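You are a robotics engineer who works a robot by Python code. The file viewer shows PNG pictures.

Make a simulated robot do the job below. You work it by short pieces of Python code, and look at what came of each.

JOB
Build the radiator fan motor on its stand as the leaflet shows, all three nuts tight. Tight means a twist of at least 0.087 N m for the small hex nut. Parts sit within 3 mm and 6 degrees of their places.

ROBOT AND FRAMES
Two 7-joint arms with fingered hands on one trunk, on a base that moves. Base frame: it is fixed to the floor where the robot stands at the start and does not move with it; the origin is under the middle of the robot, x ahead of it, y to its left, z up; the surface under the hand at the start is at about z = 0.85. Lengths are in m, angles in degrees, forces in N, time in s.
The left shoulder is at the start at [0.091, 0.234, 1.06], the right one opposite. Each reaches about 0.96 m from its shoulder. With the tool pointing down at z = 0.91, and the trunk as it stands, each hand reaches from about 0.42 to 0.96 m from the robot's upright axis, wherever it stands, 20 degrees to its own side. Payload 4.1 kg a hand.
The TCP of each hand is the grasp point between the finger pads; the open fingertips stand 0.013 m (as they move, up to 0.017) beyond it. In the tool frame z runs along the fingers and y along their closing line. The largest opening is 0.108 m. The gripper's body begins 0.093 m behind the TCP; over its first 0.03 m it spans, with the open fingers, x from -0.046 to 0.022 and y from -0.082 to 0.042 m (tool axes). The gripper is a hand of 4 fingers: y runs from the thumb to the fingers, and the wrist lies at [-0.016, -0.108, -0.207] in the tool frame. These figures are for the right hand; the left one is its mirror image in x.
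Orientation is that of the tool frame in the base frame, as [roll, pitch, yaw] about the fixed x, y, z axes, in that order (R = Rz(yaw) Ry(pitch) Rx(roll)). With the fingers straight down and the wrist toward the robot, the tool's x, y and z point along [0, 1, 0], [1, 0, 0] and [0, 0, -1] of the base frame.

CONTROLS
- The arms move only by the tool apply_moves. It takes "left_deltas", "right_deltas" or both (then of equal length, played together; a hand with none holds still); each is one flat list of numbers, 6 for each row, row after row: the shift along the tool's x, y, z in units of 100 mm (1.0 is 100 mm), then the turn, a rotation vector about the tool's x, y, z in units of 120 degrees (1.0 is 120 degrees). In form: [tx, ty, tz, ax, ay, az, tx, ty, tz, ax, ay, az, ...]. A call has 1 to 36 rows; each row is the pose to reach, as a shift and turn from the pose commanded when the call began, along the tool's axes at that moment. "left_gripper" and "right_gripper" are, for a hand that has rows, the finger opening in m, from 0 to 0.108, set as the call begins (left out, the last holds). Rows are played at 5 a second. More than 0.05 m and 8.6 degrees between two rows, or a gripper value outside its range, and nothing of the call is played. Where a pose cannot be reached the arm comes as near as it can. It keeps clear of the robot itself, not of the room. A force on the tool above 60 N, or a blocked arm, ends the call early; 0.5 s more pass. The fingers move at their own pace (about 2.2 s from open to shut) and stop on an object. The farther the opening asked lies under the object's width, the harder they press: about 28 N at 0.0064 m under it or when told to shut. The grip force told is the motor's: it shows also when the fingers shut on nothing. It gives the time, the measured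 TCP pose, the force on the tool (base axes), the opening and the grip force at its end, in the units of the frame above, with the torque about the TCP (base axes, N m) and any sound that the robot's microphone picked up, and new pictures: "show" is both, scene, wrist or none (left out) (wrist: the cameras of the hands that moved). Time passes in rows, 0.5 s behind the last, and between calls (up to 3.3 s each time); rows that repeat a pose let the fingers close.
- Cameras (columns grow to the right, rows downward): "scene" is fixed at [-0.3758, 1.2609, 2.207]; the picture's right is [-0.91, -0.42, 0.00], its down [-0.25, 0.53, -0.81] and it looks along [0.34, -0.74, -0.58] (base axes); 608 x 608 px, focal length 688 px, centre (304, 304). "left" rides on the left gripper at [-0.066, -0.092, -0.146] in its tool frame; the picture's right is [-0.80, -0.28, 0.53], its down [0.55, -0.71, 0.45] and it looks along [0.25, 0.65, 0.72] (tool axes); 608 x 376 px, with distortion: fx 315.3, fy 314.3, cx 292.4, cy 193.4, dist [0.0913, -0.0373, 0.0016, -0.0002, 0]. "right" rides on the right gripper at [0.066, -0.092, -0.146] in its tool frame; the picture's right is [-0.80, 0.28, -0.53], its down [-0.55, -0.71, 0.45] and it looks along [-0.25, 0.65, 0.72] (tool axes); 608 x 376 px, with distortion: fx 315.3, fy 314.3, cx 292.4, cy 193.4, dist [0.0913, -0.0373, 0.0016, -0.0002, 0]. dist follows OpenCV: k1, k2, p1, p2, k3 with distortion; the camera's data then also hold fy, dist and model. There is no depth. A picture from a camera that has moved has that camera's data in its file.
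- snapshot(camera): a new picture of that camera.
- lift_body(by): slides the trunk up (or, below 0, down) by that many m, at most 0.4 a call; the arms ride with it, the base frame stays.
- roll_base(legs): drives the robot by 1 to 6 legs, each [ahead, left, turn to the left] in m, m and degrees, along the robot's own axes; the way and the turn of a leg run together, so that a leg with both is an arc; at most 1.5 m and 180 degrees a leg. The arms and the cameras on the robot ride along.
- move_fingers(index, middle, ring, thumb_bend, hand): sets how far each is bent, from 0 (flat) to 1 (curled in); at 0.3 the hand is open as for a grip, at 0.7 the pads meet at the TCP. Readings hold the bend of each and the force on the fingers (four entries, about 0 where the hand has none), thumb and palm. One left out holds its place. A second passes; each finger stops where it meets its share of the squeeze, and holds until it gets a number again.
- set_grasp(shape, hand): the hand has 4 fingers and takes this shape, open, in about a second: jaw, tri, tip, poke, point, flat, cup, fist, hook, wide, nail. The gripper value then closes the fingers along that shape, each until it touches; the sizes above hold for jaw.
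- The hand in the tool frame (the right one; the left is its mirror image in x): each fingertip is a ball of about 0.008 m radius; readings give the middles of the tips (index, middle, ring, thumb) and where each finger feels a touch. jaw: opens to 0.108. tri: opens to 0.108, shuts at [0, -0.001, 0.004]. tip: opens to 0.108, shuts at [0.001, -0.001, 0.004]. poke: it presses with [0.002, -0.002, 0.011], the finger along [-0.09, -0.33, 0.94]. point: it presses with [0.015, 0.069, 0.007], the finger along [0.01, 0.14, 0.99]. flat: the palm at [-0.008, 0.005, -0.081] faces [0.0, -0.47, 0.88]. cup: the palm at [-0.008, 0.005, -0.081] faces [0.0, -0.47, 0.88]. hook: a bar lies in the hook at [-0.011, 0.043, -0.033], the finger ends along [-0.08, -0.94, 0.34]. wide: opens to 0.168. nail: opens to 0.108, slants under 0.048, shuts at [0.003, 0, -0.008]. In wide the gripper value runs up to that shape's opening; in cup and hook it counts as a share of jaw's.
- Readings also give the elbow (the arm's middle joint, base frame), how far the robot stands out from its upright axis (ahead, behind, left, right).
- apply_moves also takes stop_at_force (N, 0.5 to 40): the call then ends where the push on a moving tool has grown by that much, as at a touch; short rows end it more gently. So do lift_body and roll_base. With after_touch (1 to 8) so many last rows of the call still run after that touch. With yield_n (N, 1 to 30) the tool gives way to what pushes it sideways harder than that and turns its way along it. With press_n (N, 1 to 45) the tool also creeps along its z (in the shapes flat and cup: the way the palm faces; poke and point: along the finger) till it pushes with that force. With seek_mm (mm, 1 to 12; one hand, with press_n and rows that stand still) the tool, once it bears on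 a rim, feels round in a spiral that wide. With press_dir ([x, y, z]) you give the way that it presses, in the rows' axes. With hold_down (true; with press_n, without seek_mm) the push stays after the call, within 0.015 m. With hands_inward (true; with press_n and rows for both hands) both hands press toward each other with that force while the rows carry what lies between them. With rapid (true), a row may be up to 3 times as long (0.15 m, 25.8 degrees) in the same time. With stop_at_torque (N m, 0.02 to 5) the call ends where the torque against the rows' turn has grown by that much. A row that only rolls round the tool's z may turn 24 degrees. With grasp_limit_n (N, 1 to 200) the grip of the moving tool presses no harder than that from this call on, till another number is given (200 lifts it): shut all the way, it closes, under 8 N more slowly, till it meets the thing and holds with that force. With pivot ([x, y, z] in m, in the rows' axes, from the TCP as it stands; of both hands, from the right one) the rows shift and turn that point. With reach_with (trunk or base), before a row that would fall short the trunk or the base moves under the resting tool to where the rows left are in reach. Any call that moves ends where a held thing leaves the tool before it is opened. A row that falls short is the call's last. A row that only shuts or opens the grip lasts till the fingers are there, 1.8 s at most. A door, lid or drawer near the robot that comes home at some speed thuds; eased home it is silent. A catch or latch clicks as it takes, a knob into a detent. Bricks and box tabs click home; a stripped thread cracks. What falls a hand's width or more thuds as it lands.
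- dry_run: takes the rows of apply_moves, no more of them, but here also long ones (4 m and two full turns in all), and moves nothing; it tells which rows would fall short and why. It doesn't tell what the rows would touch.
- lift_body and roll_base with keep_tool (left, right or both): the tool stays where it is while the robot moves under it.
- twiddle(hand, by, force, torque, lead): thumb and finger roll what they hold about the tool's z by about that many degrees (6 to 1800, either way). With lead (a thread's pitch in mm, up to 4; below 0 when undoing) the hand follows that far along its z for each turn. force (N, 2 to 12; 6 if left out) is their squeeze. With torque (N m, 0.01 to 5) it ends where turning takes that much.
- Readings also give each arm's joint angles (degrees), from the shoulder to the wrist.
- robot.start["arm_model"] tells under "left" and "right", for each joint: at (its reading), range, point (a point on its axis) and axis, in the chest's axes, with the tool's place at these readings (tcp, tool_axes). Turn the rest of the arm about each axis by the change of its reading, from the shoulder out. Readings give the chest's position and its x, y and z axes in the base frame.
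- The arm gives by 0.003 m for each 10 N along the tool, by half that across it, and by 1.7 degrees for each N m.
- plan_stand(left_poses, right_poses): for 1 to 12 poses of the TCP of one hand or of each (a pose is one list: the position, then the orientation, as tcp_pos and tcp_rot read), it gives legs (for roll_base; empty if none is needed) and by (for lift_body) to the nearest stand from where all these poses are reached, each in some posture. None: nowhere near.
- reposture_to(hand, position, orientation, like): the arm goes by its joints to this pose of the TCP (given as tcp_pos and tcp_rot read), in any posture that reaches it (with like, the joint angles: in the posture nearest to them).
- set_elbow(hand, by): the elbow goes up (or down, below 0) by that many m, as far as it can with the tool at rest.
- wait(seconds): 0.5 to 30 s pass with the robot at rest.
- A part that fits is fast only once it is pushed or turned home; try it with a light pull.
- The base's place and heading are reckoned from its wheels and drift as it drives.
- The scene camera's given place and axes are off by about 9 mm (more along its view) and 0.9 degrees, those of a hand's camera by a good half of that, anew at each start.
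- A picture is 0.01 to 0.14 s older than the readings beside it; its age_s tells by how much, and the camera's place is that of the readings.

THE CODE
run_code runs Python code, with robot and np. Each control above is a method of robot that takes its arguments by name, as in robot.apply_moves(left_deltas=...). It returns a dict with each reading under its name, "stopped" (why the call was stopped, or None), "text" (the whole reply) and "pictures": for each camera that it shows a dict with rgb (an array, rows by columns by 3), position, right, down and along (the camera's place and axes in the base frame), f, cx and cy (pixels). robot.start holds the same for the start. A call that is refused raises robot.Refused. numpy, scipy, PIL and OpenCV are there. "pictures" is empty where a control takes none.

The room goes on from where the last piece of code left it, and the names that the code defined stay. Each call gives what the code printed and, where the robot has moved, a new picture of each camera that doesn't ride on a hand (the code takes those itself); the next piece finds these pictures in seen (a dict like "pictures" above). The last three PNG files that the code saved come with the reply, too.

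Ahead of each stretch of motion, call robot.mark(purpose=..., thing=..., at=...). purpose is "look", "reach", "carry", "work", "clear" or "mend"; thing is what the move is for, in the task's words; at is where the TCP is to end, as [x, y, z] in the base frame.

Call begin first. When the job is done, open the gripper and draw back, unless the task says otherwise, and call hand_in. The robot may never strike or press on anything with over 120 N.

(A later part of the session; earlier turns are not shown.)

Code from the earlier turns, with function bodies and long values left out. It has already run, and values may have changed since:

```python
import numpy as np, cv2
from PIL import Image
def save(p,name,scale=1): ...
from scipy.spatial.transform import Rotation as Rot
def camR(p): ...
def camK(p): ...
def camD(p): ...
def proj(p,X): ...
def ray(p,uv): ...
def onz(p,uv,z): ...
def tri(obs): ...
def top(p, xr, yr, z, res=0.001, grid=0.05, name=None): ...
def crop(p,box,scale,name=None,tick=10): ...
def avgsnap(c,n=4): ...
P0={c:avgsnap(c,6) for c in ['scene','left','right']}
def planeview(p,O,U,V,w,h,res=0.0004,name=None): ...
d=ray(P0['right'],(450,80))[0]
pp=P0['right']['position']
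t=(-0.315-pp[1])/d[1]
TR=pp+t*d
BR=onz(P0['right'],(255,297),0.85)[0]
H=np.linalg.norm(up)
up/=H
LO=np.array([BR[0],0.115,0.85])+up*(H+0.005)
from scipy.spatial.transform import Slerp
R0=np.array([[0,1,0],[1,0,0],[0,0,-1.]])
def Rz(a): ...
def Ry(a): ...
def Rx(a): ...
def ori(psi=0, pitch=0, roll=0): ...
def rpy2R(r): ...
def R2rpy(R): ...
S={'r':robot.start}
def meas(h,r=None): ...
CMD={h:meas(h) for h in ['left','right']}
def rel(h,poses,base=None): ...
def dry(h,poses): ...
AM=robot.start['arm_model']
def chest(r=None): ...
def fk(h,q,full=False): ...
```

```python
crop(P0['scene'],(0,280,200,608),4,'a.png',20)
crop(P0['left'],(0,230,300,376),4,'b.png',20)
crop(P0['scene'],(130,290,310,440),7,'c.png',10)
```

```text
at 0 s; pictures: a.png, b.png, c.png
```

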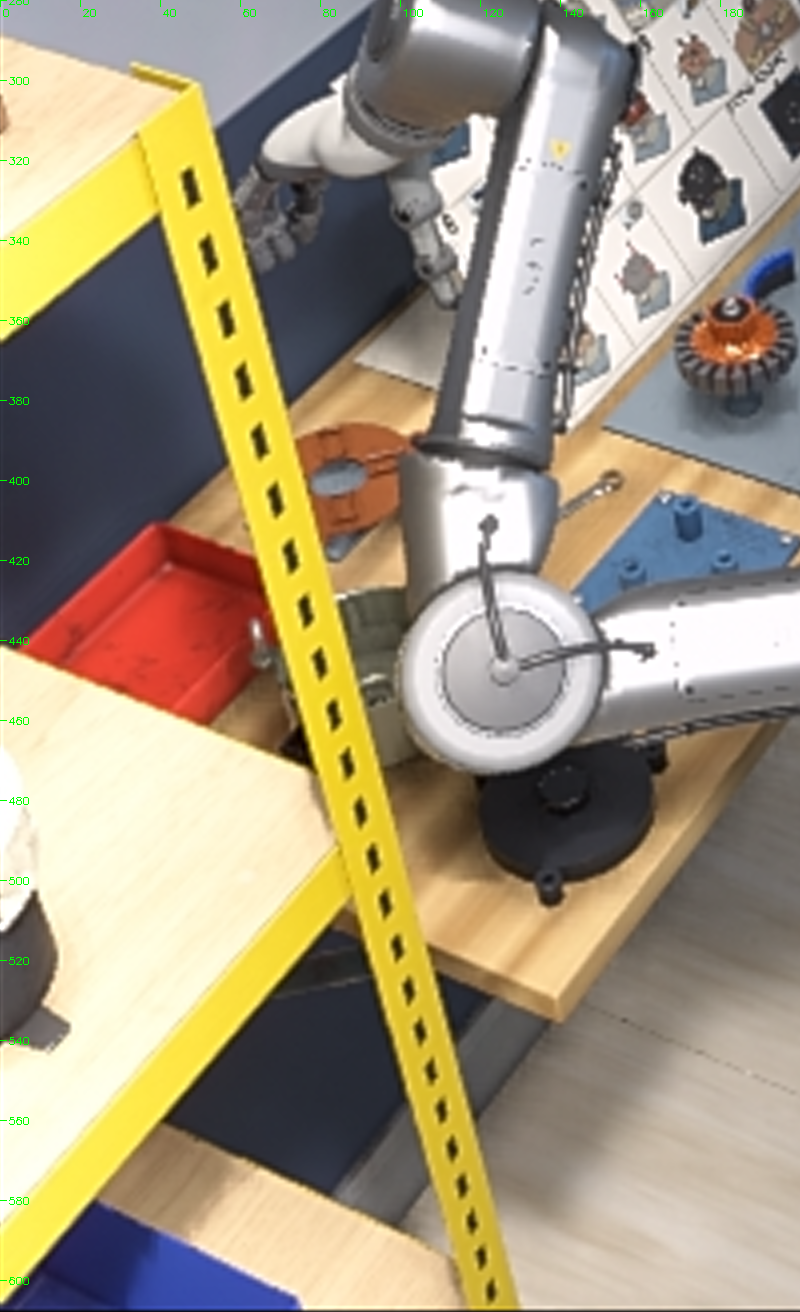

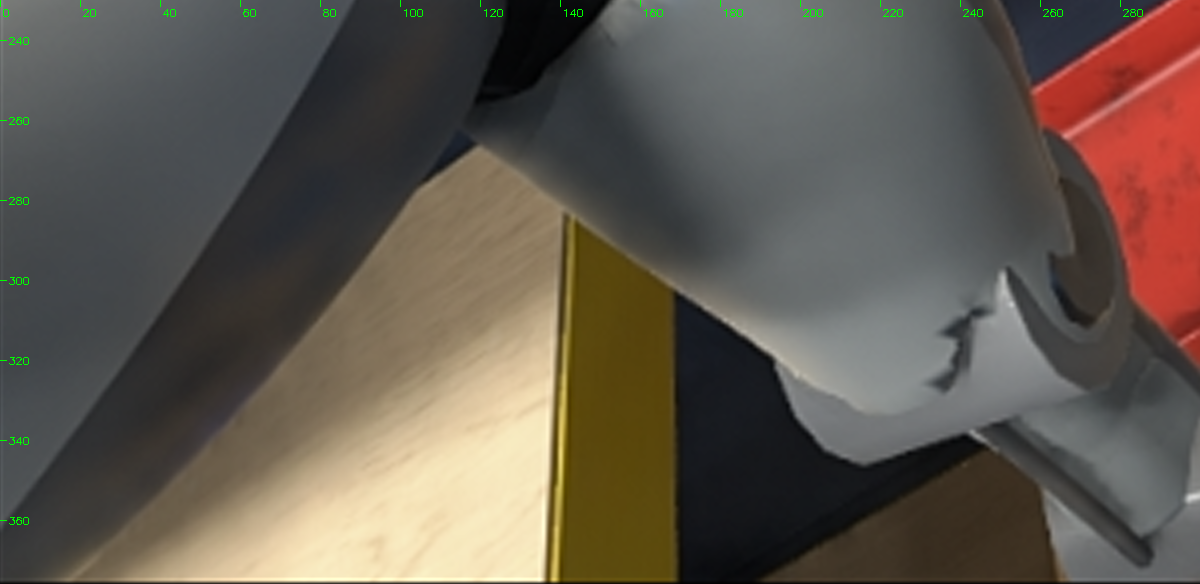

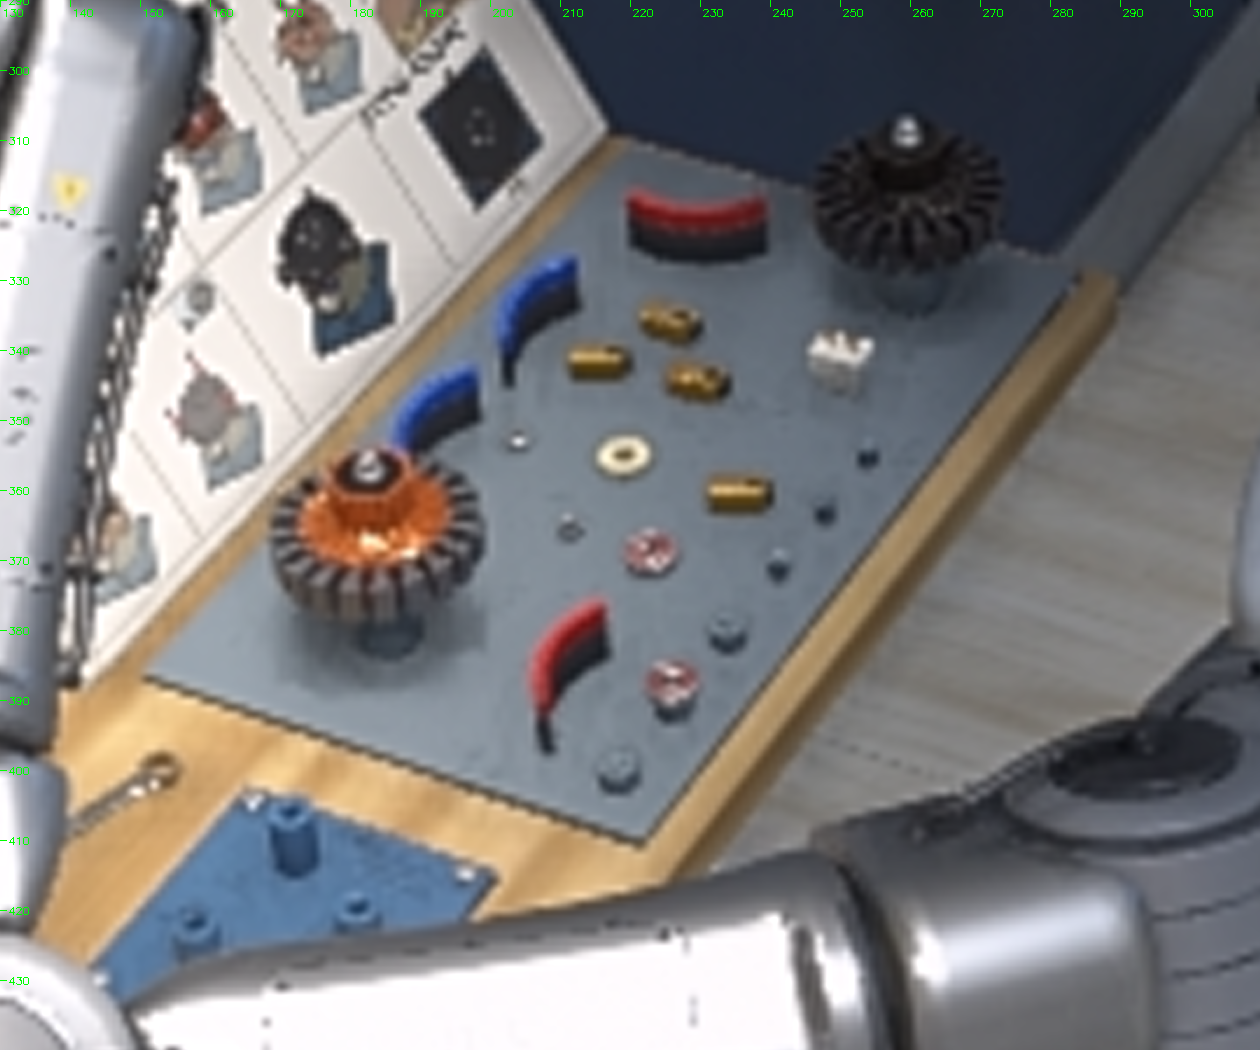

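```python
from scipy.optimize import least_squares
sc=P0['scene']
pairs=[(onz(P0['right'],(255,297),0.85)[0],(217,308)),(TR,(170.3,230.8)),
(onz(P0['left'],(578.5,253.5),0.851)[0],(150.3,386.7)),(onz(P0['left'],(567,308),0.853)[0],(152.8,400)),(onz(P0['left'],(444,141),0.85)[0],(88.8,370)),(onz(P0['left'],(550,247),0.85)[0],(139,390))]
def adj(p,v):
    q=dict(p); Rr=Rot.from_rotvec(v[:3]).as_matrix()
    for k in ['right','down','along']: q[k]=Rr@p[k]
    if len(v)>3: q['position']=p['position']+v[3:6]
    return q
f=lambda v: np.r_[np.concatenate([proj(adj(sc,v),X)[0]-uv for X,uv in pairs]),v[3:]/0.009,v[:3]/0.016]
so=least_squares(f,np.zeros(6)); SCV=so.x; print(np.degrees(SCV[:3]),SCV[3:],f(SCV).round(1))
SC=adj(sc,SCV)
# shelf's side edge of the middle board
for z in [0.95,1.0,1.05,1.1,1.15]:
    print(z,onz(SC,[(0,441.5),(77,472),(84,491),(0,586)],z).round(3).tolist(),onz(P0['left'],[(141,285),(136.5,375)],z).round(3).tolist())
for z in [1.4,1.5,1.6]: print(z,onz(SC,[(48,301)],z))
top(SC,(0.3,0.9),(-0.4,0.6),0.85,res=0.0008,name='a.png')
```

```text
[-0.13044501  0.58233644 -0.8063553 ] [-0.00385405 -0.00506116  0.00127316] [-0.1  1.9 -0.8 -0.7 -0.5  0.3 -0.5  0.3 -0.9 -0.5  2.9 -1.3 -0.4 -0.6
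  0.1 -0.1  0.6 -0.9]
0.95 [[0.762, 0.495, 0.95], [0.53, 0.493, 0.95], [0.48, 0.53, 0.95], [0.48, 0.787, 0.95]] [[0.847, 0.649, 0.95], [0.705, 0.65, 0.95]]
1.0 [[0.716, 0.525, 1.0], [0.494, 0.523, 1.0], [0.446, 0.559, 1.0], [0.445, 0.806, 1.0]] [[0.798, 0.584, 1.0], [0.677, 0.584, 1.0]]
1.05 [[0.671, 0.556, 1.05], [0.458, 0.553, 1.05], [0.412, 0.588, 1.05], [0.411, 0.825, 1.05]] [[0.75, 0.519, 1.05], [0.65, 0.519, 1.05]]
1.1 [[0.626, 0.586, 1.1], [0.422, 0.584, 1.1], [0.378, 0.616, 1.1], [0.377, 0.843, 1.1]] [[0.701, 0.454, 1.1], [0.623, 0.454, 1.1]]
1.15 [[0.58, 0.616, 1.15], [0.386, 0.614, 1.15], [0.344, 0.645, 1.15], [0.343, 0.862, 1.15]] [[0.653, 0.389, 1.15], [0.595, 0.389, 1.15]]
1.4 [[0.54425059 0.43919491 1.4       ]]
1.5 [[0.4299446  0.54023054 1.5       ]]
1.6 [[0.31563861 0.64126618 1.6       ]]
at 0 s; pictures: a.png
```

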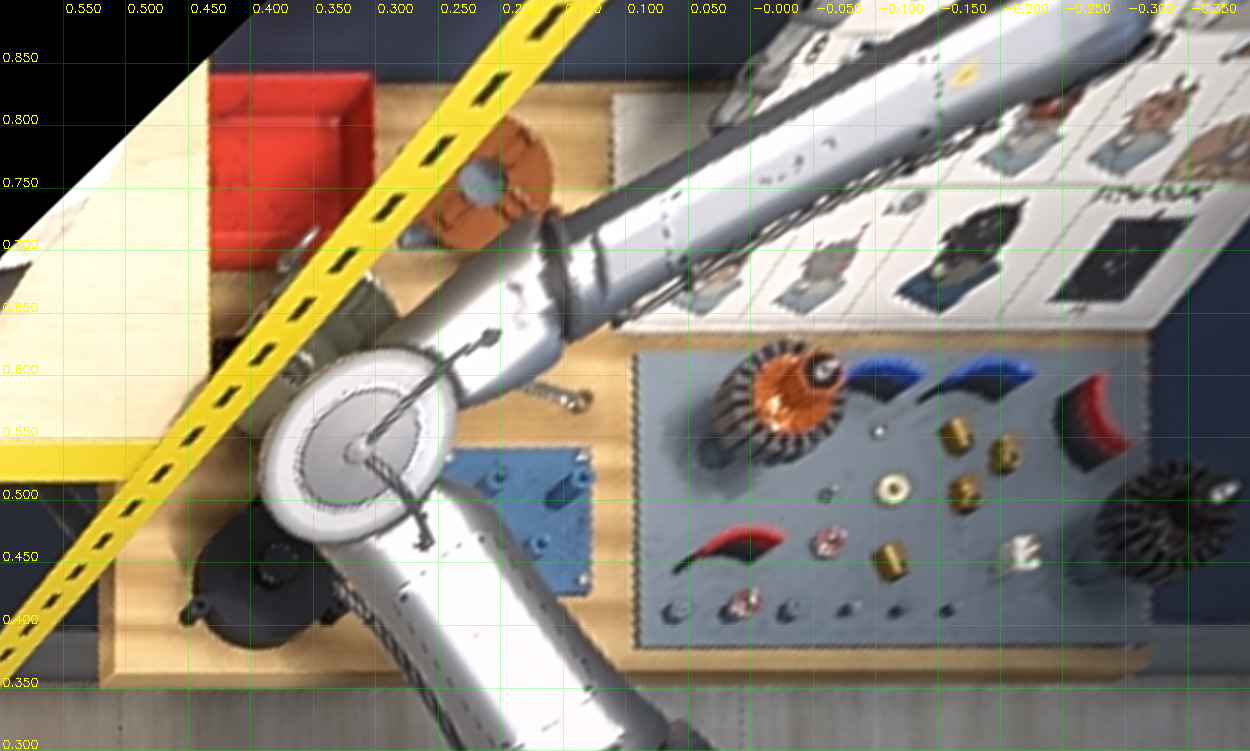

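```python
r=robot.dry_run(right_deltas=rel('right',[((0.5,-0.1,1.1),ori(0,15))])); print({k:v for k,v in r.items()})
def fkc(h,q):
    m=AM[h]; R=np.eye(3); t=np.zeros(3); pts=[];axs=[]
    for i in range(7):
        a=AX[h][i]; c=PT[h][i]
        pts.append(R@c+t); axs.append(R@a)
        th=np.radians(q[i]-m['at'][i]); K=KX[h][i]; Ri=np.eye(3)+np.sin(th)*K+(1-np.cos(th))*K@K
        t=R@(c-Ri@c)+t; R=R@Ri
    return R@np.array(m['tcp'])+t,R@np.array(m['tool_axes']).T,np.array(pts),np.array(axs)
AX={h:[np.array(a)/np.linalg.norm(a) for a in AM[h]['axis']] for h in AM}
PT={h:[np.array(a) for a in AM[h]['point']] for h in AM}
KX={h:[np.array([[0,-a[2],a[1]],[a[2],0,-a[0]],[-a[1],a[0],0]]) for a in AX[h]] for h in AM}
def ik(h,p,R,q0,cp,it=60,margin=3):
    q=np.array(q0,float); lo,hi=np.array(AM[h]['range']).T; lo=lo+margin; hi=hi-margin; mid=(lo+hi)/2
    p=np.array(p)-cp
    for k in range(it):
        pp,RR,pts,axs=fkc(h,q)
        e=np.r_[p-pp,0.3*cv2.Rodrigues(R@RR.T)[0].ravel()]
        J=np.vstack([np.cross(axs,pp-pts).T,0.3*axs.T])
        u=(q-mid)/(hi-mid); w=np.maximum(1-np.abs(u)**6,0.02)
        Jw=J*w; Ji=Jw.T@np.linalg.inv(J@Jw.T+1e-5*np.eye(6))
        g=-0.1*u**5
        dq=Ji@e+((np.eye(7)-Ji@J)@g if k<it-8 else 0)
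        dq*=min(1,0.2/ (np.abs(dq).max()+1e-9))
        q=np.clip(q+np.degrees(dq),lo,hi)
    return q,np.linalg.norm(e),pts+cp
def yawrange(h,p,cp):
    q0,e,_=ik(h,p,ori(0),AM[h]['at'],cp,100)
    if e>0.002: return None
    out=[]
    for s in (-1,1):
        q=q0; last=0
        for psi in range(10,260,10):
            q,e,_=ik(h,p,ori(s*psi),q,cp,25)
            if e>0.002: break
            last=s*psi
        out.append(last)
    return out
for back in [0,0.1]:
  for lift in [0,0.15,0.3]:
    cp=np.array([-back,0,1.043+lift])
    print(back,lift,[(h,yawrange(h,p,cp)) for h in ['right','left'] for p in [(0.48,0.19,0.93),(0.59,-0.06,0.87)]])
```

```text
{'stopped': None, 'text': 'every row is in reach\nright fingertips at the last pose, as now bent (base frame): [[0.559, -0.092, 1.113], [0.56, -0.111, 1.114], [0.559, -0.129, 1.117], [0.44, -0.107, 1.083]]', 'every row is in reach': '', 'right fingertips at the last pose, as now bent (base frame)': [[0.559, -0.092, 1.113], [0.56, -0.111, 1.114], [0.559, -0.129, 1.117], [0.44, -0.107, 1.083]], 'pictures': {}}
0 0 [('right', [-250, 70]), ('right', [-250, 50]), ('left', None), ('left', [-240, 120])]
0 0.15 [('right', [-250, 70]), ('right', [-250, 50]), ('left', None), ('left', [-240, 70])]
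0 0.3 [('right', [-90, 160]), ('right', [-250, 120]), ('left', [-250, 80]), ('left', [-160, 80])]
0.1 0 [('right', [-80, 60]), ('right', [-120, 40]), ('left', [-230, 130]), ('left', [-130, 100])]
0.1 0.15 [('right', [-80, 60]), ('right', [-120, 40]), ('left', [-240, 80]), ('left', [-120, 90])]
0.1 0.3 [('right', [-60, 60]), ('right', [-90, 30]), ('left', [-240, 80]), ('left', [-100, 60])]
at 0 s; pictures: scene
```

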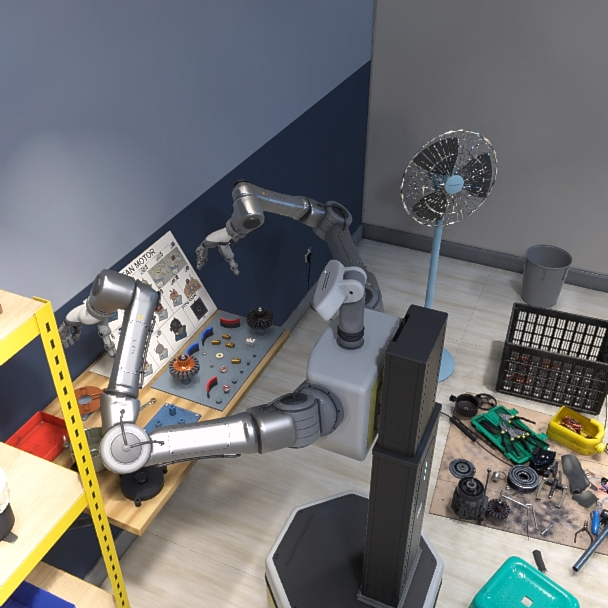

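```python
im=top(SC,(-1.0,0.6),(-1.2,0.6),0.0,res=0.002,grid=0.2,name='a.png')
```

```text
at 0 s; pictures: a.png
```

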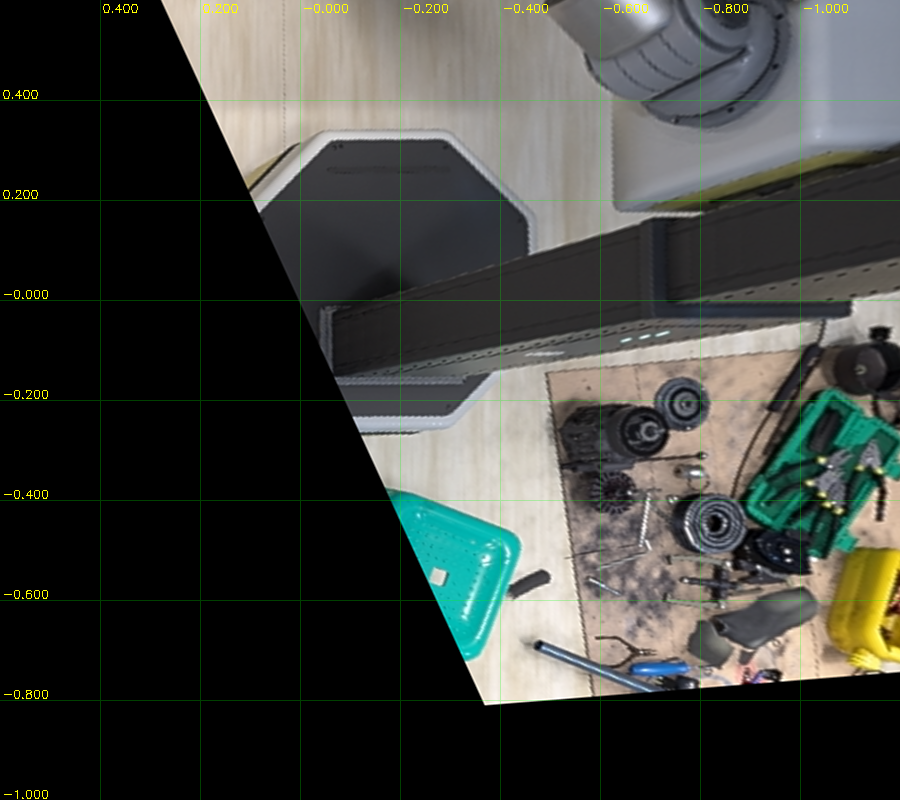

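```python
def brief(r,hs=('left','right')):
    s='t=%.1f stopped=%s'%(r['time_s'],r['stopped'])
    for h in hs:
        p,R=meas(h,r); psi=np.degrees(np.arctan2(R[1,1],R[0,1]))
        s+='\n %s p=%s rpy=%s psi=%.1f F=%s T=%s open=%s gf=%s elbow=%s q=%s'%(h,r[h+'_tcp_pos'],r[h+'_tcp_rot'],psi,r[h+'_force'],r[h+'_wrist_torque'],r[h+'_opening'],r[h+'_gripper_force'],r[h+'_elbow'],r[h+'_joint angles'])
    known=set(robot.start.keys())
    for k in r:
        if k not in known: s+='\n  %s: %s'%(k,r[k])
    print(s)
robot.mark(purpose='reach',thing='motor housing (stand clear of the shelf)',at=[0.574,0.207,1.138])
r=robot.roll_base(legs=[[-0.04,-0.07,0]]); S['r']=r; print(r['text'])
CMD={h:meas(h) for h in ['left','right']}
P1={c:avgsnap(c,4) for c in ['left','right']}
save(P1['left'],'l.png',2); save(P1['right'],'r.png',2)
```

```text
time_s: 1.7
left_tcp_pos: [0.5742, 0.2069, 1.1386]
left_tcp_rot: [-179.9, 0.0, 89.9]
left_force: [0.3, 0.4, 0.5]
left_wrist_torque: [-0.02, 0.04, 0.03]
left_opening: 0.1077
left_gripper_force: 0.1
left_shape: jaw
left_bend: [0.3, 0.3, 0.3, 0.3]
left_finger forces: [0.0, 0.0, 0.1, 0.1, 0.0, 0.0]
left_fingertips: [[-0.0091, 0.061, 0.0042], [0.0104, 0.0625, 0.0038], [0.0284, 0.0618, 0.0], [0.0065, -0.0607, 0.0017]]
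left_joint angles: [77.3, 63.3, -26.0, 113.1, 75.5, -111.0, 56.0]
left_elbow: [0.3269, 0.4288, 1.1082]
right_tcp_pos: [0.5364, -0.3222, 1.0571]
right_tcp_rot: [-179.8, 0.1, 89.9]
right_force: [1.1, 0.0, 0.0]
right_wrist_torque: [0.0, 0.04, 0.0]
right_opening: 0.1077
right_gripper_force: 0.1
right_shape: jaw
right_bend: [0.3, 0.3, 0.3, 0.3]
right_finger forces: [0.0, 0.1, 0.0, 0.0, 0.1, 0.0]
right_fingertips: [[0.0084, 0.0612, 0.0046], [-0.0098, 0.0619, 0.0039], [-0.0279, 0.0623, -0.0003], [-0.0071, -0.061, 0.0021]]
right_joint angles: [79.8, 74.3, -40.6, 106.3, -100.9, 93.6, -132.0]
right_elbow: [0.2764, -0.6064, 1.136]
trunk travel left (down, up): [-0.55, 0.39]
robot x, y, heading: [-0.0406, -0.0698, 0.1]
stands out: [0.697, 0.289, 0.582, 0.613]
chest position: [-0.0361, -0.0721, 1.0437]
chest axes: [[1.0, -0.0009, -0.0044], [0.0009, 1.0, -0.0003], [0.0044, 0.0003, 1.0]]
at 2 s; pictures: scene, l.png, r.png
```

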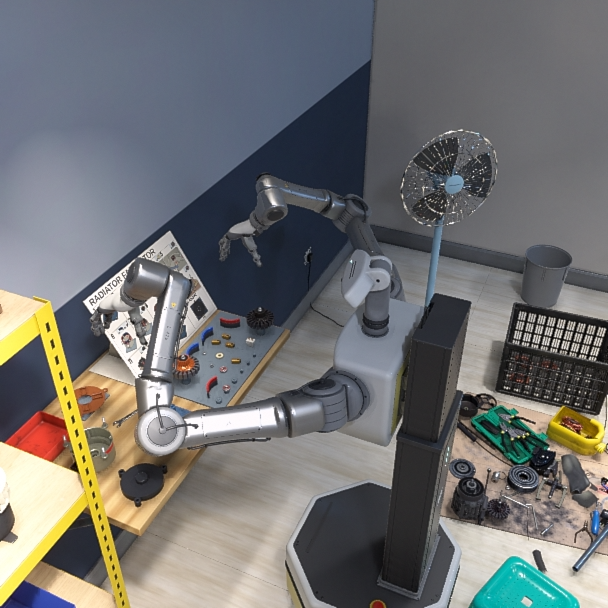

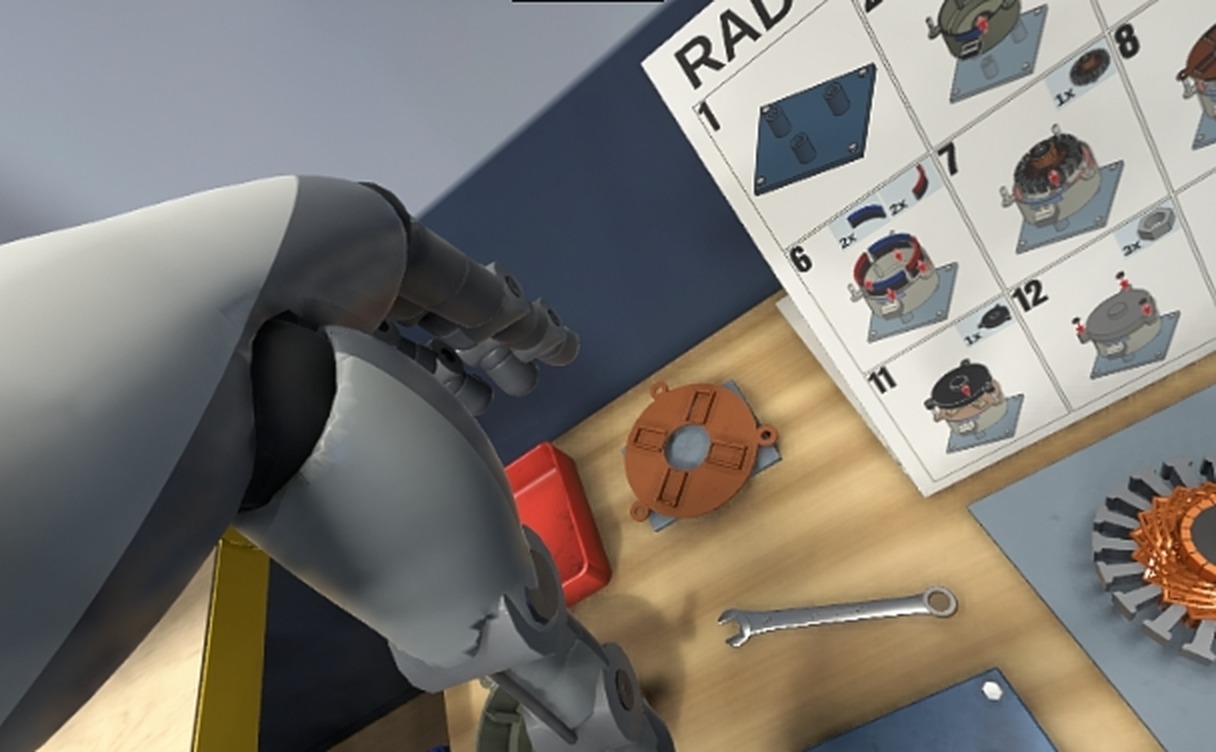

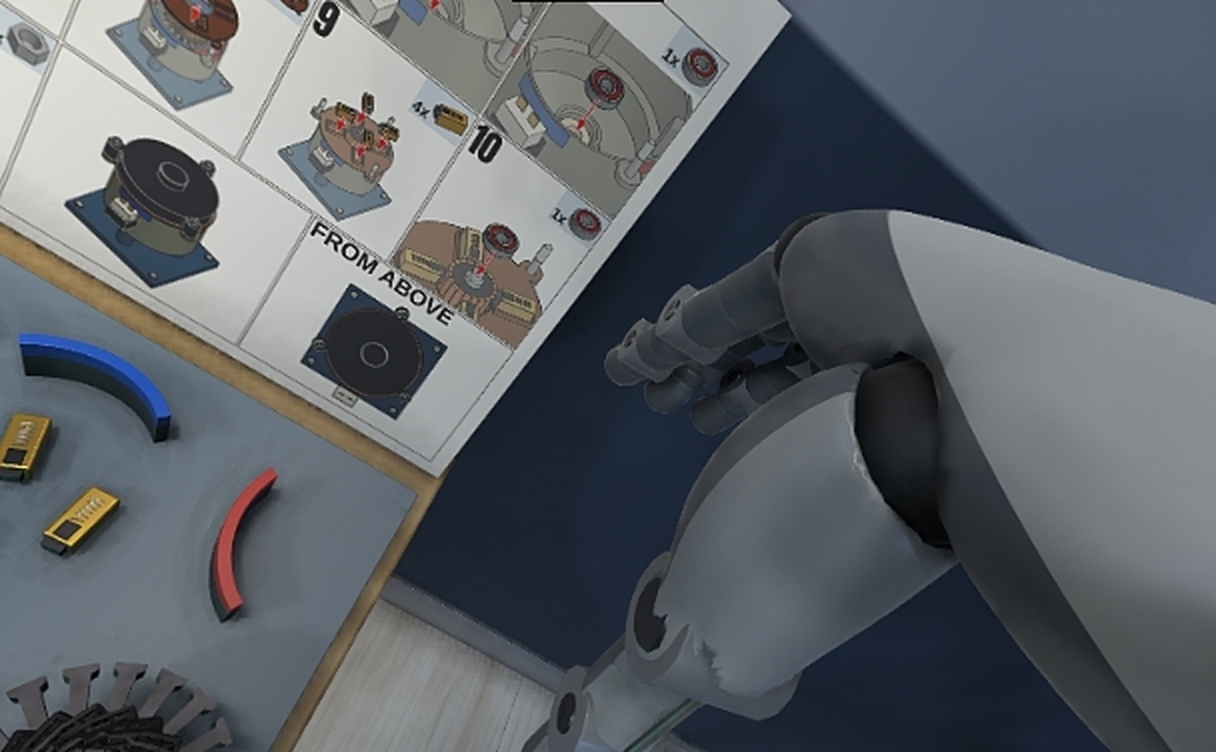

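```python
P1['scene']=adj(avgsnap('scene',8),SCV)
a=planeview(P1['left'],LO,[0,-1,0],-up,0.30,H+0.01,0.0003,'a.png')
crop(P1['scene'],(40,370,190,520),7,'b.png',10)
c=planeview(P1['scene'],LO,[0,-1,0],-up,0.44,H+0.01,0.0004,'c.png')
```

```text
at 2 s; pictures: a.png, b.png, c.png
```

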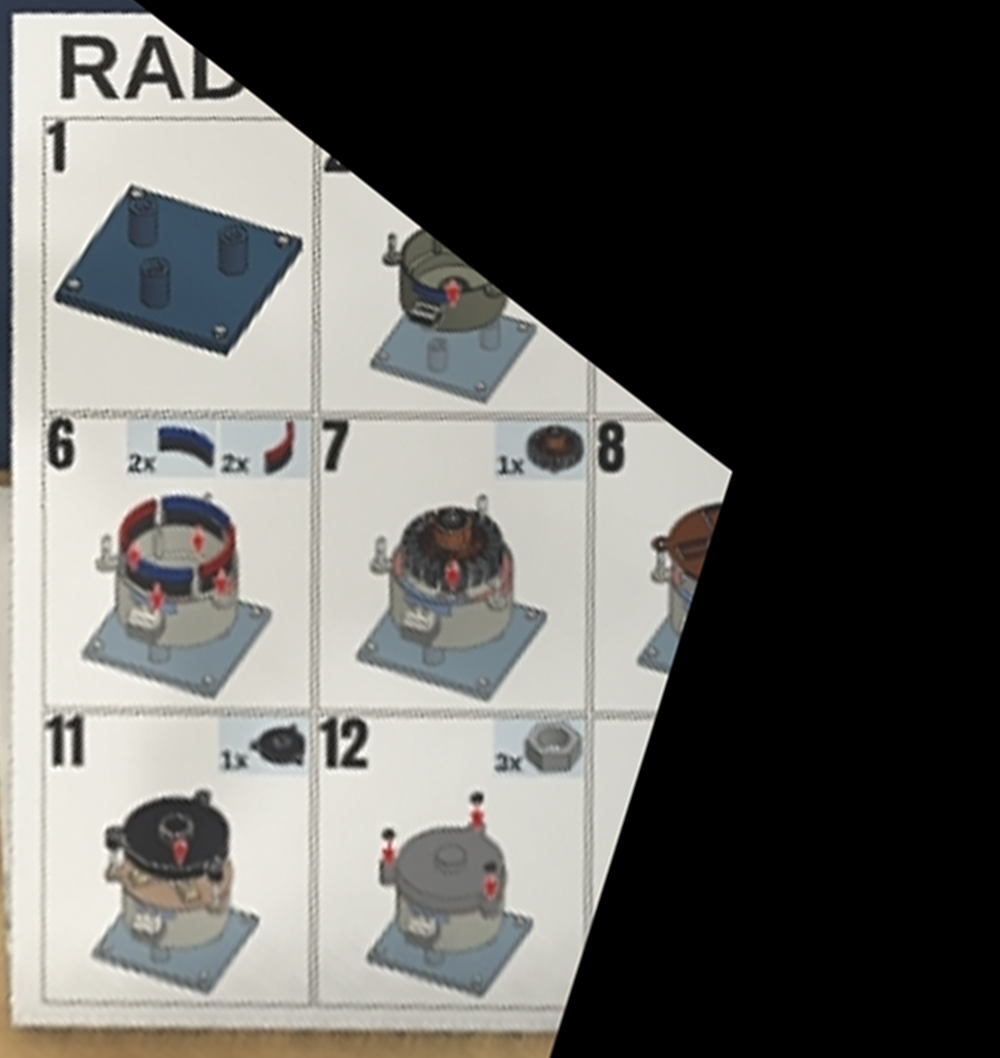

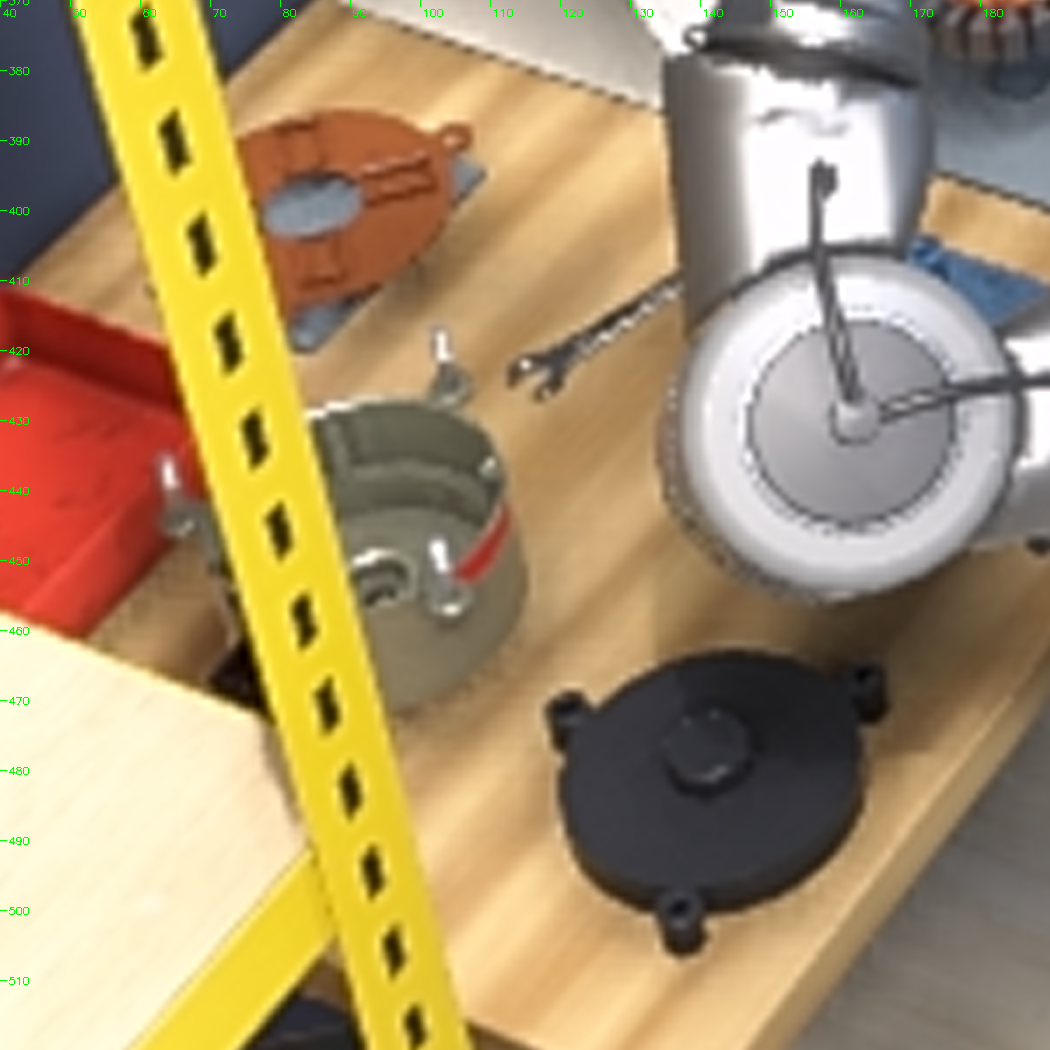

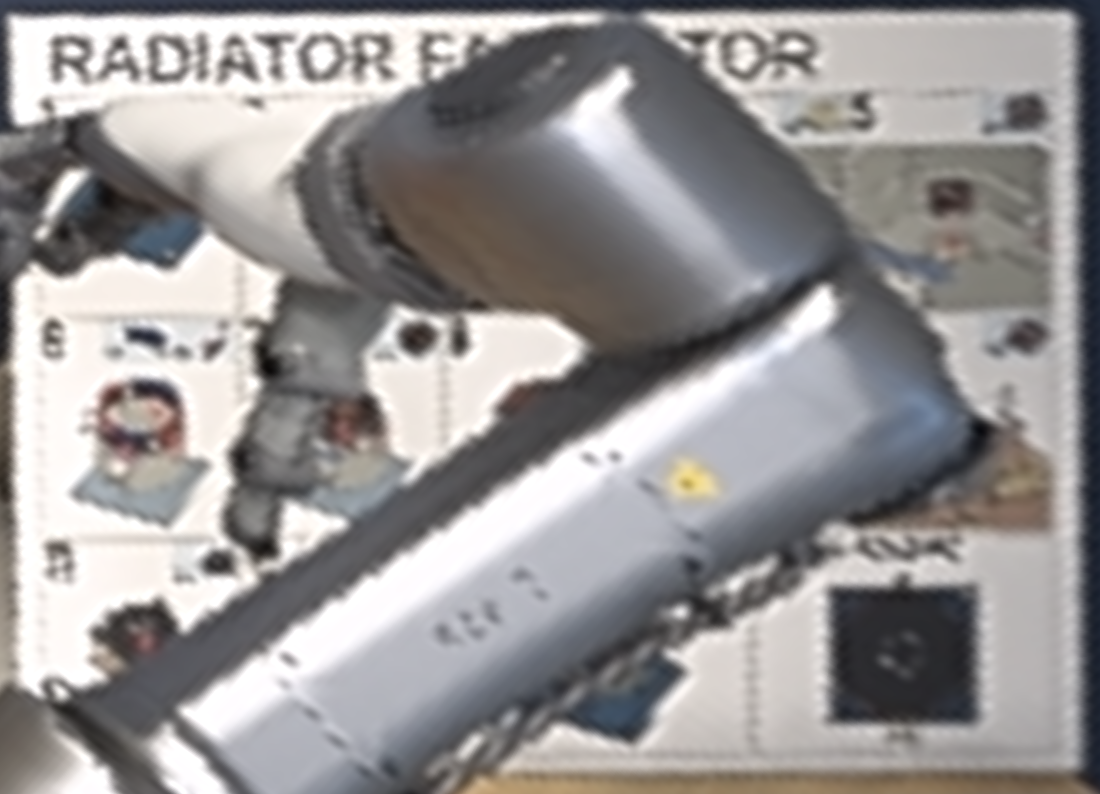

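```python
CAMT={}
for h in ['left','right']:
    p,R=meas(h); c=P1[h]
    CAMT[h]=(R.T@(c['position']-p),R.T@camR(c)); print(h,CAMT[h][0].round(4),CAMT[h][1].T.round(3).tolist())
def camat(h,p,R):
    c={k:P1[h][k] for k in ['f','fy','cx','cy','dist']}
    c['position']=np.array(p)+R@CAMT[h][0]; M=R@CAMT[h][1]
    c['right'],c['down'],c['along']=M.T; return c
PTS={'housing':(0.585,0.39,0.89),'stand':(0.483,0.19,0.86),'cover':(0.43,0.395,0.87),'matNL':(0.385,0.09,0.85),'matNR':(0.385,-0.3,0.85),'matFL':(0.62,0.09,0.85),'step3':(0.76,-0.1,1.07),'conn':(0.45,-0.2,0.86),'washer':(0.51,-0.11,0.85),'peg':(0.41,-0.1,0.85)}
def see(h,p,R):
    c=camat(h,p,R); print(h,p,{k:proj(c,v)[0].round().astype(int).tolist() for k,v in PTS.items()})
see('left',(0.50,0.38,1.03),ori(0))
see('left',(0.47,0.33,1.08),ori(0))
see('left',(0.47,0.33,1.08),ori(-15))
see('right',(0.45,-0.15,1.08),ori(15,8))
see('right',(0.42,-0.18,1.10),ori(25,5))
see('right',(0.42,-0.18,1.10),ori(40,0))
print(onz(P1['scene'],[(64,436),(103,448),(103,418)],0.915))
print(onz(P1['scene'],[(121,471),(137,500),(164,466)],0.87))
```

```text
left [-0.0653 -0.0915 -0.1443] [[-0.797, -0.282, 0.534], [0.55, -0.705, 0.448], [0.25, 0.65, 0.717]]
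right [ 0.0641 -0.0918 -0.1456] [[-0.799, 0.283, -0.53], [-0.549, -0.704, 0.45], [-0.246, 0.651, 0.718]]
left (0.5, 0.38, 1.03) {'housing': [332, 235], 'stand': [629, 221], 'cover': [413, 408], 'matNL': [1008, 272], 'matNR': [3619, -622], 'matFL': [602, 60], 'step3': [751, -487], 'conn': [1753, -236], 'washer': [1096, -68], 'peg': [1532, -5]}
left (0.47, 0.33, 1.08) {'housing': [308, 250], 'stand': [529, 245], 'cover': [364, 390], 'matNL': [766, 288], 'matNR': [1866, -151], 'matFL': [525, 109], 'step3': [609, -282], 'conn': [1203, -40], 'washer': [861, 34], 'peg': [1074, 107]}
left (0.47, 0.33, 1.08) {'housing': [295, 274], 'stand': [493, 220], 'cover': [383, 404], 'matNL': [701, 211], 'matNR': [1097, -156], 'matFL': [455, 109], 'step3': [445, -196], 'conn': [850, -66], 'washer': [688, 5], 'peg': [825, 35]}
right (0.45, -0.15, 1.08) {'housing': [-86, -62], 'stand': [-69, 97], 'cover': [-324, -63], 'matNL': [-125, 226], 'matNR': [234, 547], 'matFL': [123, 132], 'step3': [355, 90], 'conn': [202, 388], 'washer': [175, 285], 'peg': [85, 359]}
right (0.42, -0.18, 1.1) {'housing': [32, -52], 'stand': [30, 73], 'cover': [-111, -54], 'matNL': [-27, 161], 'matNR': [204, 482], 'matFL': [170, 119], 'step3': [376, 99], 'conn': [199, 340], 'washer': [191, 251], 'peg': [109, 293]}
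right (0.42, -0.18, 1.1) {'housing': [156, -35], 'stand': [129, 65], 'cover': [44, -55], 'matNL': [68, 128], 'matNR': [178, 472], 'matFL': [234, 122], 'step3': [436, 133], 'conn': [208, 330], 'washer': [222, 245], 'peg': [141, 263]}
[[0.6613568  0.3921964  0.915     ]
 [0.54714631 0.38359227 0.915     ]
 [0.61192043 0.29954039 0.915     ]]
[[0.4917393  0.39595398 0.87      ]
 [0.40382332 0.45246264 0.87      ]
 [0.4041905  0.33785222 0.87      ]]
at 2 s; pictures: none, as the robot has not moved
```

```python
for h in ['left','right']: print(h,P0[h]['position'],P1[h]['position'],P1[h]['position']-P0[h]['position'])
def path(start,wps,v=0.04,w=8.0,ease=True,n=None,blend=0.0):
    """poses along start->wps; v m/row, w deg/row; corners rounded by smoothing"""
    ps=[np.array(start[0],float)]+[np.array(p,float) for p,_ in wps]; Rs=[start[1]]+[R for _,R in wps]
    cost=[max(np.linalg.norm(ps[i+1]-ps[i])/v,np.degrees(Rot.from_matrix(Rs[i].T@Rs[i+1]).magnitude())/w,1e-6) for i in range(len(wps))]
    T=np.r_[0,np.cumsum(cost)]; sl=Slerp(T,Rot.from_matrix(np.array(Rs)))
    if n is None: n=int(np.ceil(T[-1]+(1.0 if ease else 0)-1e-6))
    n=max(n,1)
    wts=np.ones(n)
    if ease and n>=3: wts[0]=0.55; wts[-1]=0.45
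    s=np.cumsum(wts)/wts.sum()*T[-1]; s=np.minimum(s,T[-1])
    P_=np.array(ps)
    pos=lambda t: np.array([np.interp(t,T,P_[:,k]) for k in range(3)])
    out=[]
    for t in s:
        b=min(blend,t,T[-1]-t)
        p=np.mean([pos(t+d) for d in np.linspace(-b,b,7)],0) if b>0 else pos(t)
        out.append((p,sl(t).as_matrix()))
    return out
LOG=[]
def play(rows,show=None,quiet=False,**kw):
    a={h+'_deltas':rel(h,ps) for h,ps in rows.items()}
    if show: a['show']=show
    r=robot.apply_moves(**a,**kw); S['r']=r
    for h,ps in rows.items():
        if r['stopped'] is None and not any(k in kw for k in ('press_n','yield_n')): CMD[h]=(np.array(ps[-1][0],float),ps[-1][1])
        else: CMD[h]=meas(h,r); print('  CMD reset to measured')
    LOG.append(r)
    if not quiet:
        brief(r,list(rows))
        for h in rows:
            p,R=meas(h,r); print('  meas-cmd',h,((p-CMD[h][0])*1000).round(1),Rot.from_matrix(R@CMD[h][1].T).as_rotvec(degrees=True).round(2))
    return r
def go(h,wps,v=0.04,w=8.0,blend=0.8,ease=True,hold=0,**kw):
    ps=path(CMD[h],wps,v,w,ease,blend=blend); ps+= [ps[-1]]*hold
    t=robot.dry_run(**{h+'_deltas':rel(h,ps)})['text'] if len(ps)<=36 else 'too long %d'%len(ps)
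    if not t.startswith('every row'): print('NOT MOVED:',t); raise RuntimeError('reach')
    return play({h:ps},**kw)
def go2(L,Rr,v=0.04,w=8.0,blend=0.8,**kw):
    n=max(len(path(CMD['left'],L,v,w)),len(path(CMD['right'],Rr,v,w)))
    rows={'left':path(CMD['left'],L,v,w,n=n,blend=blend),'right':path(CMD['right'],Rr,v,w,n=n,blend=blend)}
    t=robot.dry_run(**{h+'_deltas':rel(h,ps) for h,ps in rows.items()})['text']
    if not t.startswith('every row'): print('NOT MOVED:',t); raise RuntimeError('reach')
    return play(rows,**kw)
VIEWS={'left':[P1['left']],'right':[P1['right']]}
def snap(h,n=4):
    p=avgsnap(h,n); p['reading']=S['r']; p['cmd']=CMD[h]; VIEWS[h].append(p); return p
CMD['left']=(CMD['left'][0],CMD['left'][1]); 
robot.mark(purpose='reach',thing='motor housing',at=[0.485,0.32,1.07])
r=go2([((0.485,0.32,1.07),ori(0))],[((0.43,-0.19,1.09),ori(35))])
L2=snap('left'); R2=snap('right')
save(L2,'l.png',2); save(R2,'r.png',2)
```

```text
left [0.5218 0.213  1.2846] [0.4828 0.1418 1.2831] [-0.039  -0.0712 -0.0015]
right [ 0.4851 -0.1858  1.2037] [ 0.4452 -0.2577  1.2029] [-0.0399 -0.0719 -0.0008]
t=4.1 stopped=None
 left p=[0.4833, 0.3217, 1.069] rpy=[-179.9, 0.0, 89.8] psi=-0.2 F=[-0.5, -0.4, -0.7] T=[-0.01, -0.04, 0.01] open=0.1077 gf=0.1 elbow=[0.1234, 0.5303, 1.1419] q=[52.9, 98.1, -19.9, 128.4, 90.2, -82.5, 51.0]
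 right p=[0.4286, -0.1909, 1.0906] rpy=[179.7, 0.0, 125.1] psi=35.1 F=[0.7, 1.3, 0.1] T=[0.01, 0.01, 0.03] open=0.1077 gf=0.1 elbow=[0.3265, -0.5609, 1.1451] q=[85.3, 64.8, -35.3, 115.6, -86.4, 91.1, -142.3]
  left joints allow a turn about the tool's z of: [130.0, -140.0]
  right joints allow a turn about the tool's z of: [350.0, -30.0]
  meas-cmd left [-1.7  1.7 -1. ] [ 0.   0.1 -0.2]
  meas-cmd right [-1.4 -0.9  0.6] [ 0.17 -0.25  0.1 ]
at 4 s; pictures: scene, l.png, r.png
```

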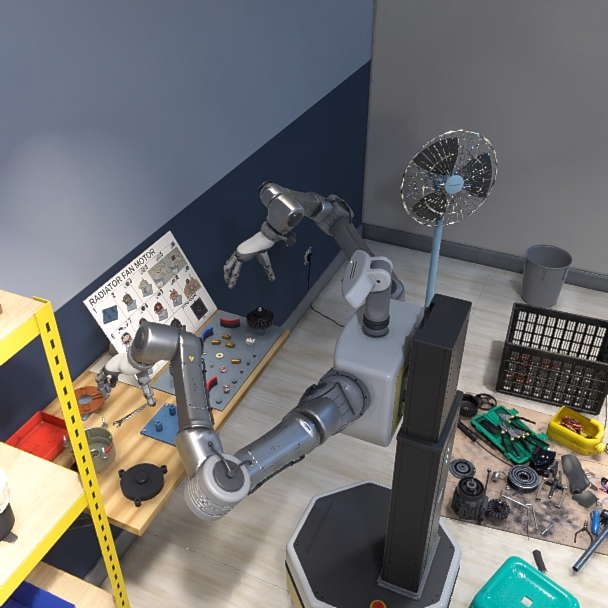

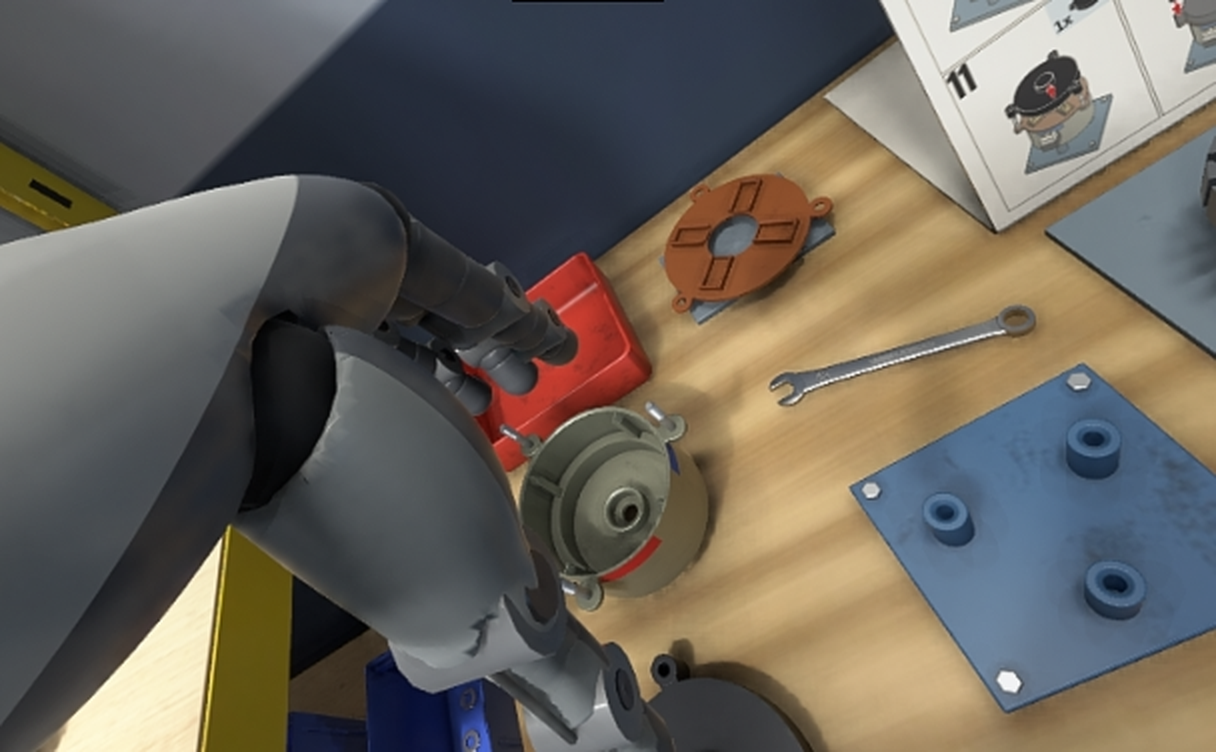

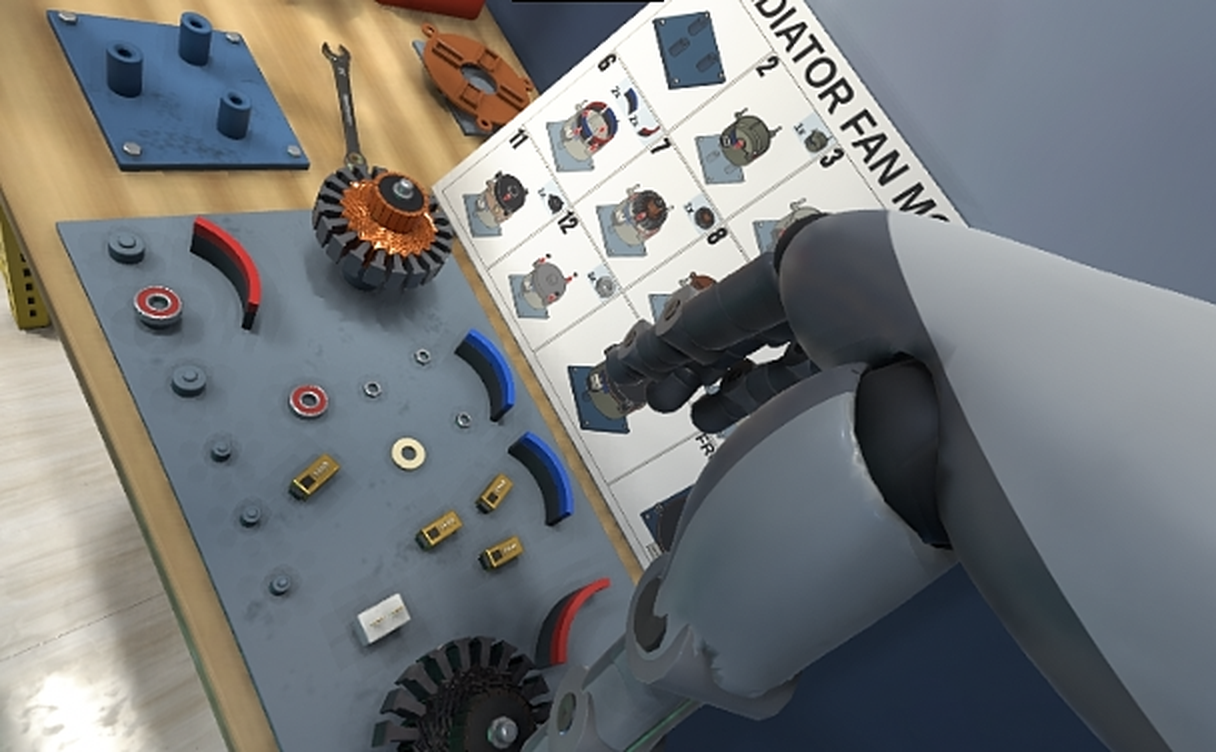

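```python
top(R2,(0.36,0.66),(-0.32,0.28),0.852,res=0.0004,name='a.png')
crop(L2,(240,185,370,315),8,'b.png',10)
crop(L2,(415,170,608,365),6,'c.png',10)
for h,c in [('left',L2),('right',R2)]:
    p,R=meas(h); print(h,(R.T@(c['position']-p)).round(4),(CMD[h][1].T@(c['position']-CMD[h][0])).round(4))
    print(fk(h,S['r'][h+'_joint angles'])[0])
print(S['r']['text'])
```

```text
left [-0.0659 -0.0932 -0.1461] [-0.0639 -0.0949 -0.1453]
[0.47869094 0.32093519 1.07218985]
right [ 0.0643 -0.0929 -0.1469] [ 0.0642 -0.0954 -0.147 ]
[ 0.42357746 -0.19207137  1.0914768 ]
time_s: 4.1
left_tcp_pos: [0.4833, 0.3217, 1.069]
left_tcp_rot: [-179.9, 0.0, 89.8]
left_force: [-0.5, -0.4, -0.7]
left_wrist_torque: [-0.01, -0.04, 0.01]
left_opening: 0.1077
left_gripper_force: 0.1
left_shape: jaw
left_bend: [0.3, 0.3, 0.3, 0.3]
left_finger forces: [0.0, 0.0, 0.0, 0.0, 0.0, 0.1]
left_fingertips: [[-0.0091, 0.061, 0.0042], [0.0104, 0.0625, 0.0038], [0.0284, 0.0618, 0.0], [0.0065, -0.0607, 0.0017]]
left_joint angles: [52.9, 98.1, -19.9, 128.4, 90.2, -82.5, 51.0]
left_elbow: [0.1234, 0.5303, 1.1419]
right_tcp_pos: [0.4286, -0.1909, 1.0906]
right_tcp_rot: [179.7, 0.0, 125.1]
right_force: [0.7, 1.3, 0.1]
right_wrist_torque: [0.01, 0.01, 0.03]
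right_opening: 0.1077
right_gripper_force: 0.1
right_shape: jaw
right_bend: [0.3, 0.3, 0.3, 0.3]
right_finger forces: [0.0, 0.1, 0.1, 0.1, 0.0, 0.1]
right_fingertips: [[0.0084, 0.0612, 0.0046], [-0.0098, 0.0619, 0.0039], [-0.0279, 0.0623, -0.0003], [-0.0071, -0.061, 0.0021]]
right_joint angles: [85.3, 64.8, -35.3, 115.6, -86.4, 91.1, -142.3]
right_elbow: [0.3265, -0.5609, 1.1451]
left joints allow a turn about the tool's z of: [130.0, -140.0]
right joints allow a turn about the tool's z of: [350.0, -30.0]
trunk travel left (down, up): [-0.55, 0.39]
robot x, y, heading: [-0.0406, -0.0697, 0.1]
stands out: [0.606, 0.289, 0.678, 0.569]
chest position: [-0.0381, -0.0711, 1.042]
chest axes: [[1.0, -0.0008, -0.0032], [0.0008, 1.0, -0.0007], [0.0032, 0.0007, 1.0]]
at 4 s; pictures: a.png, b.png, c.png
```

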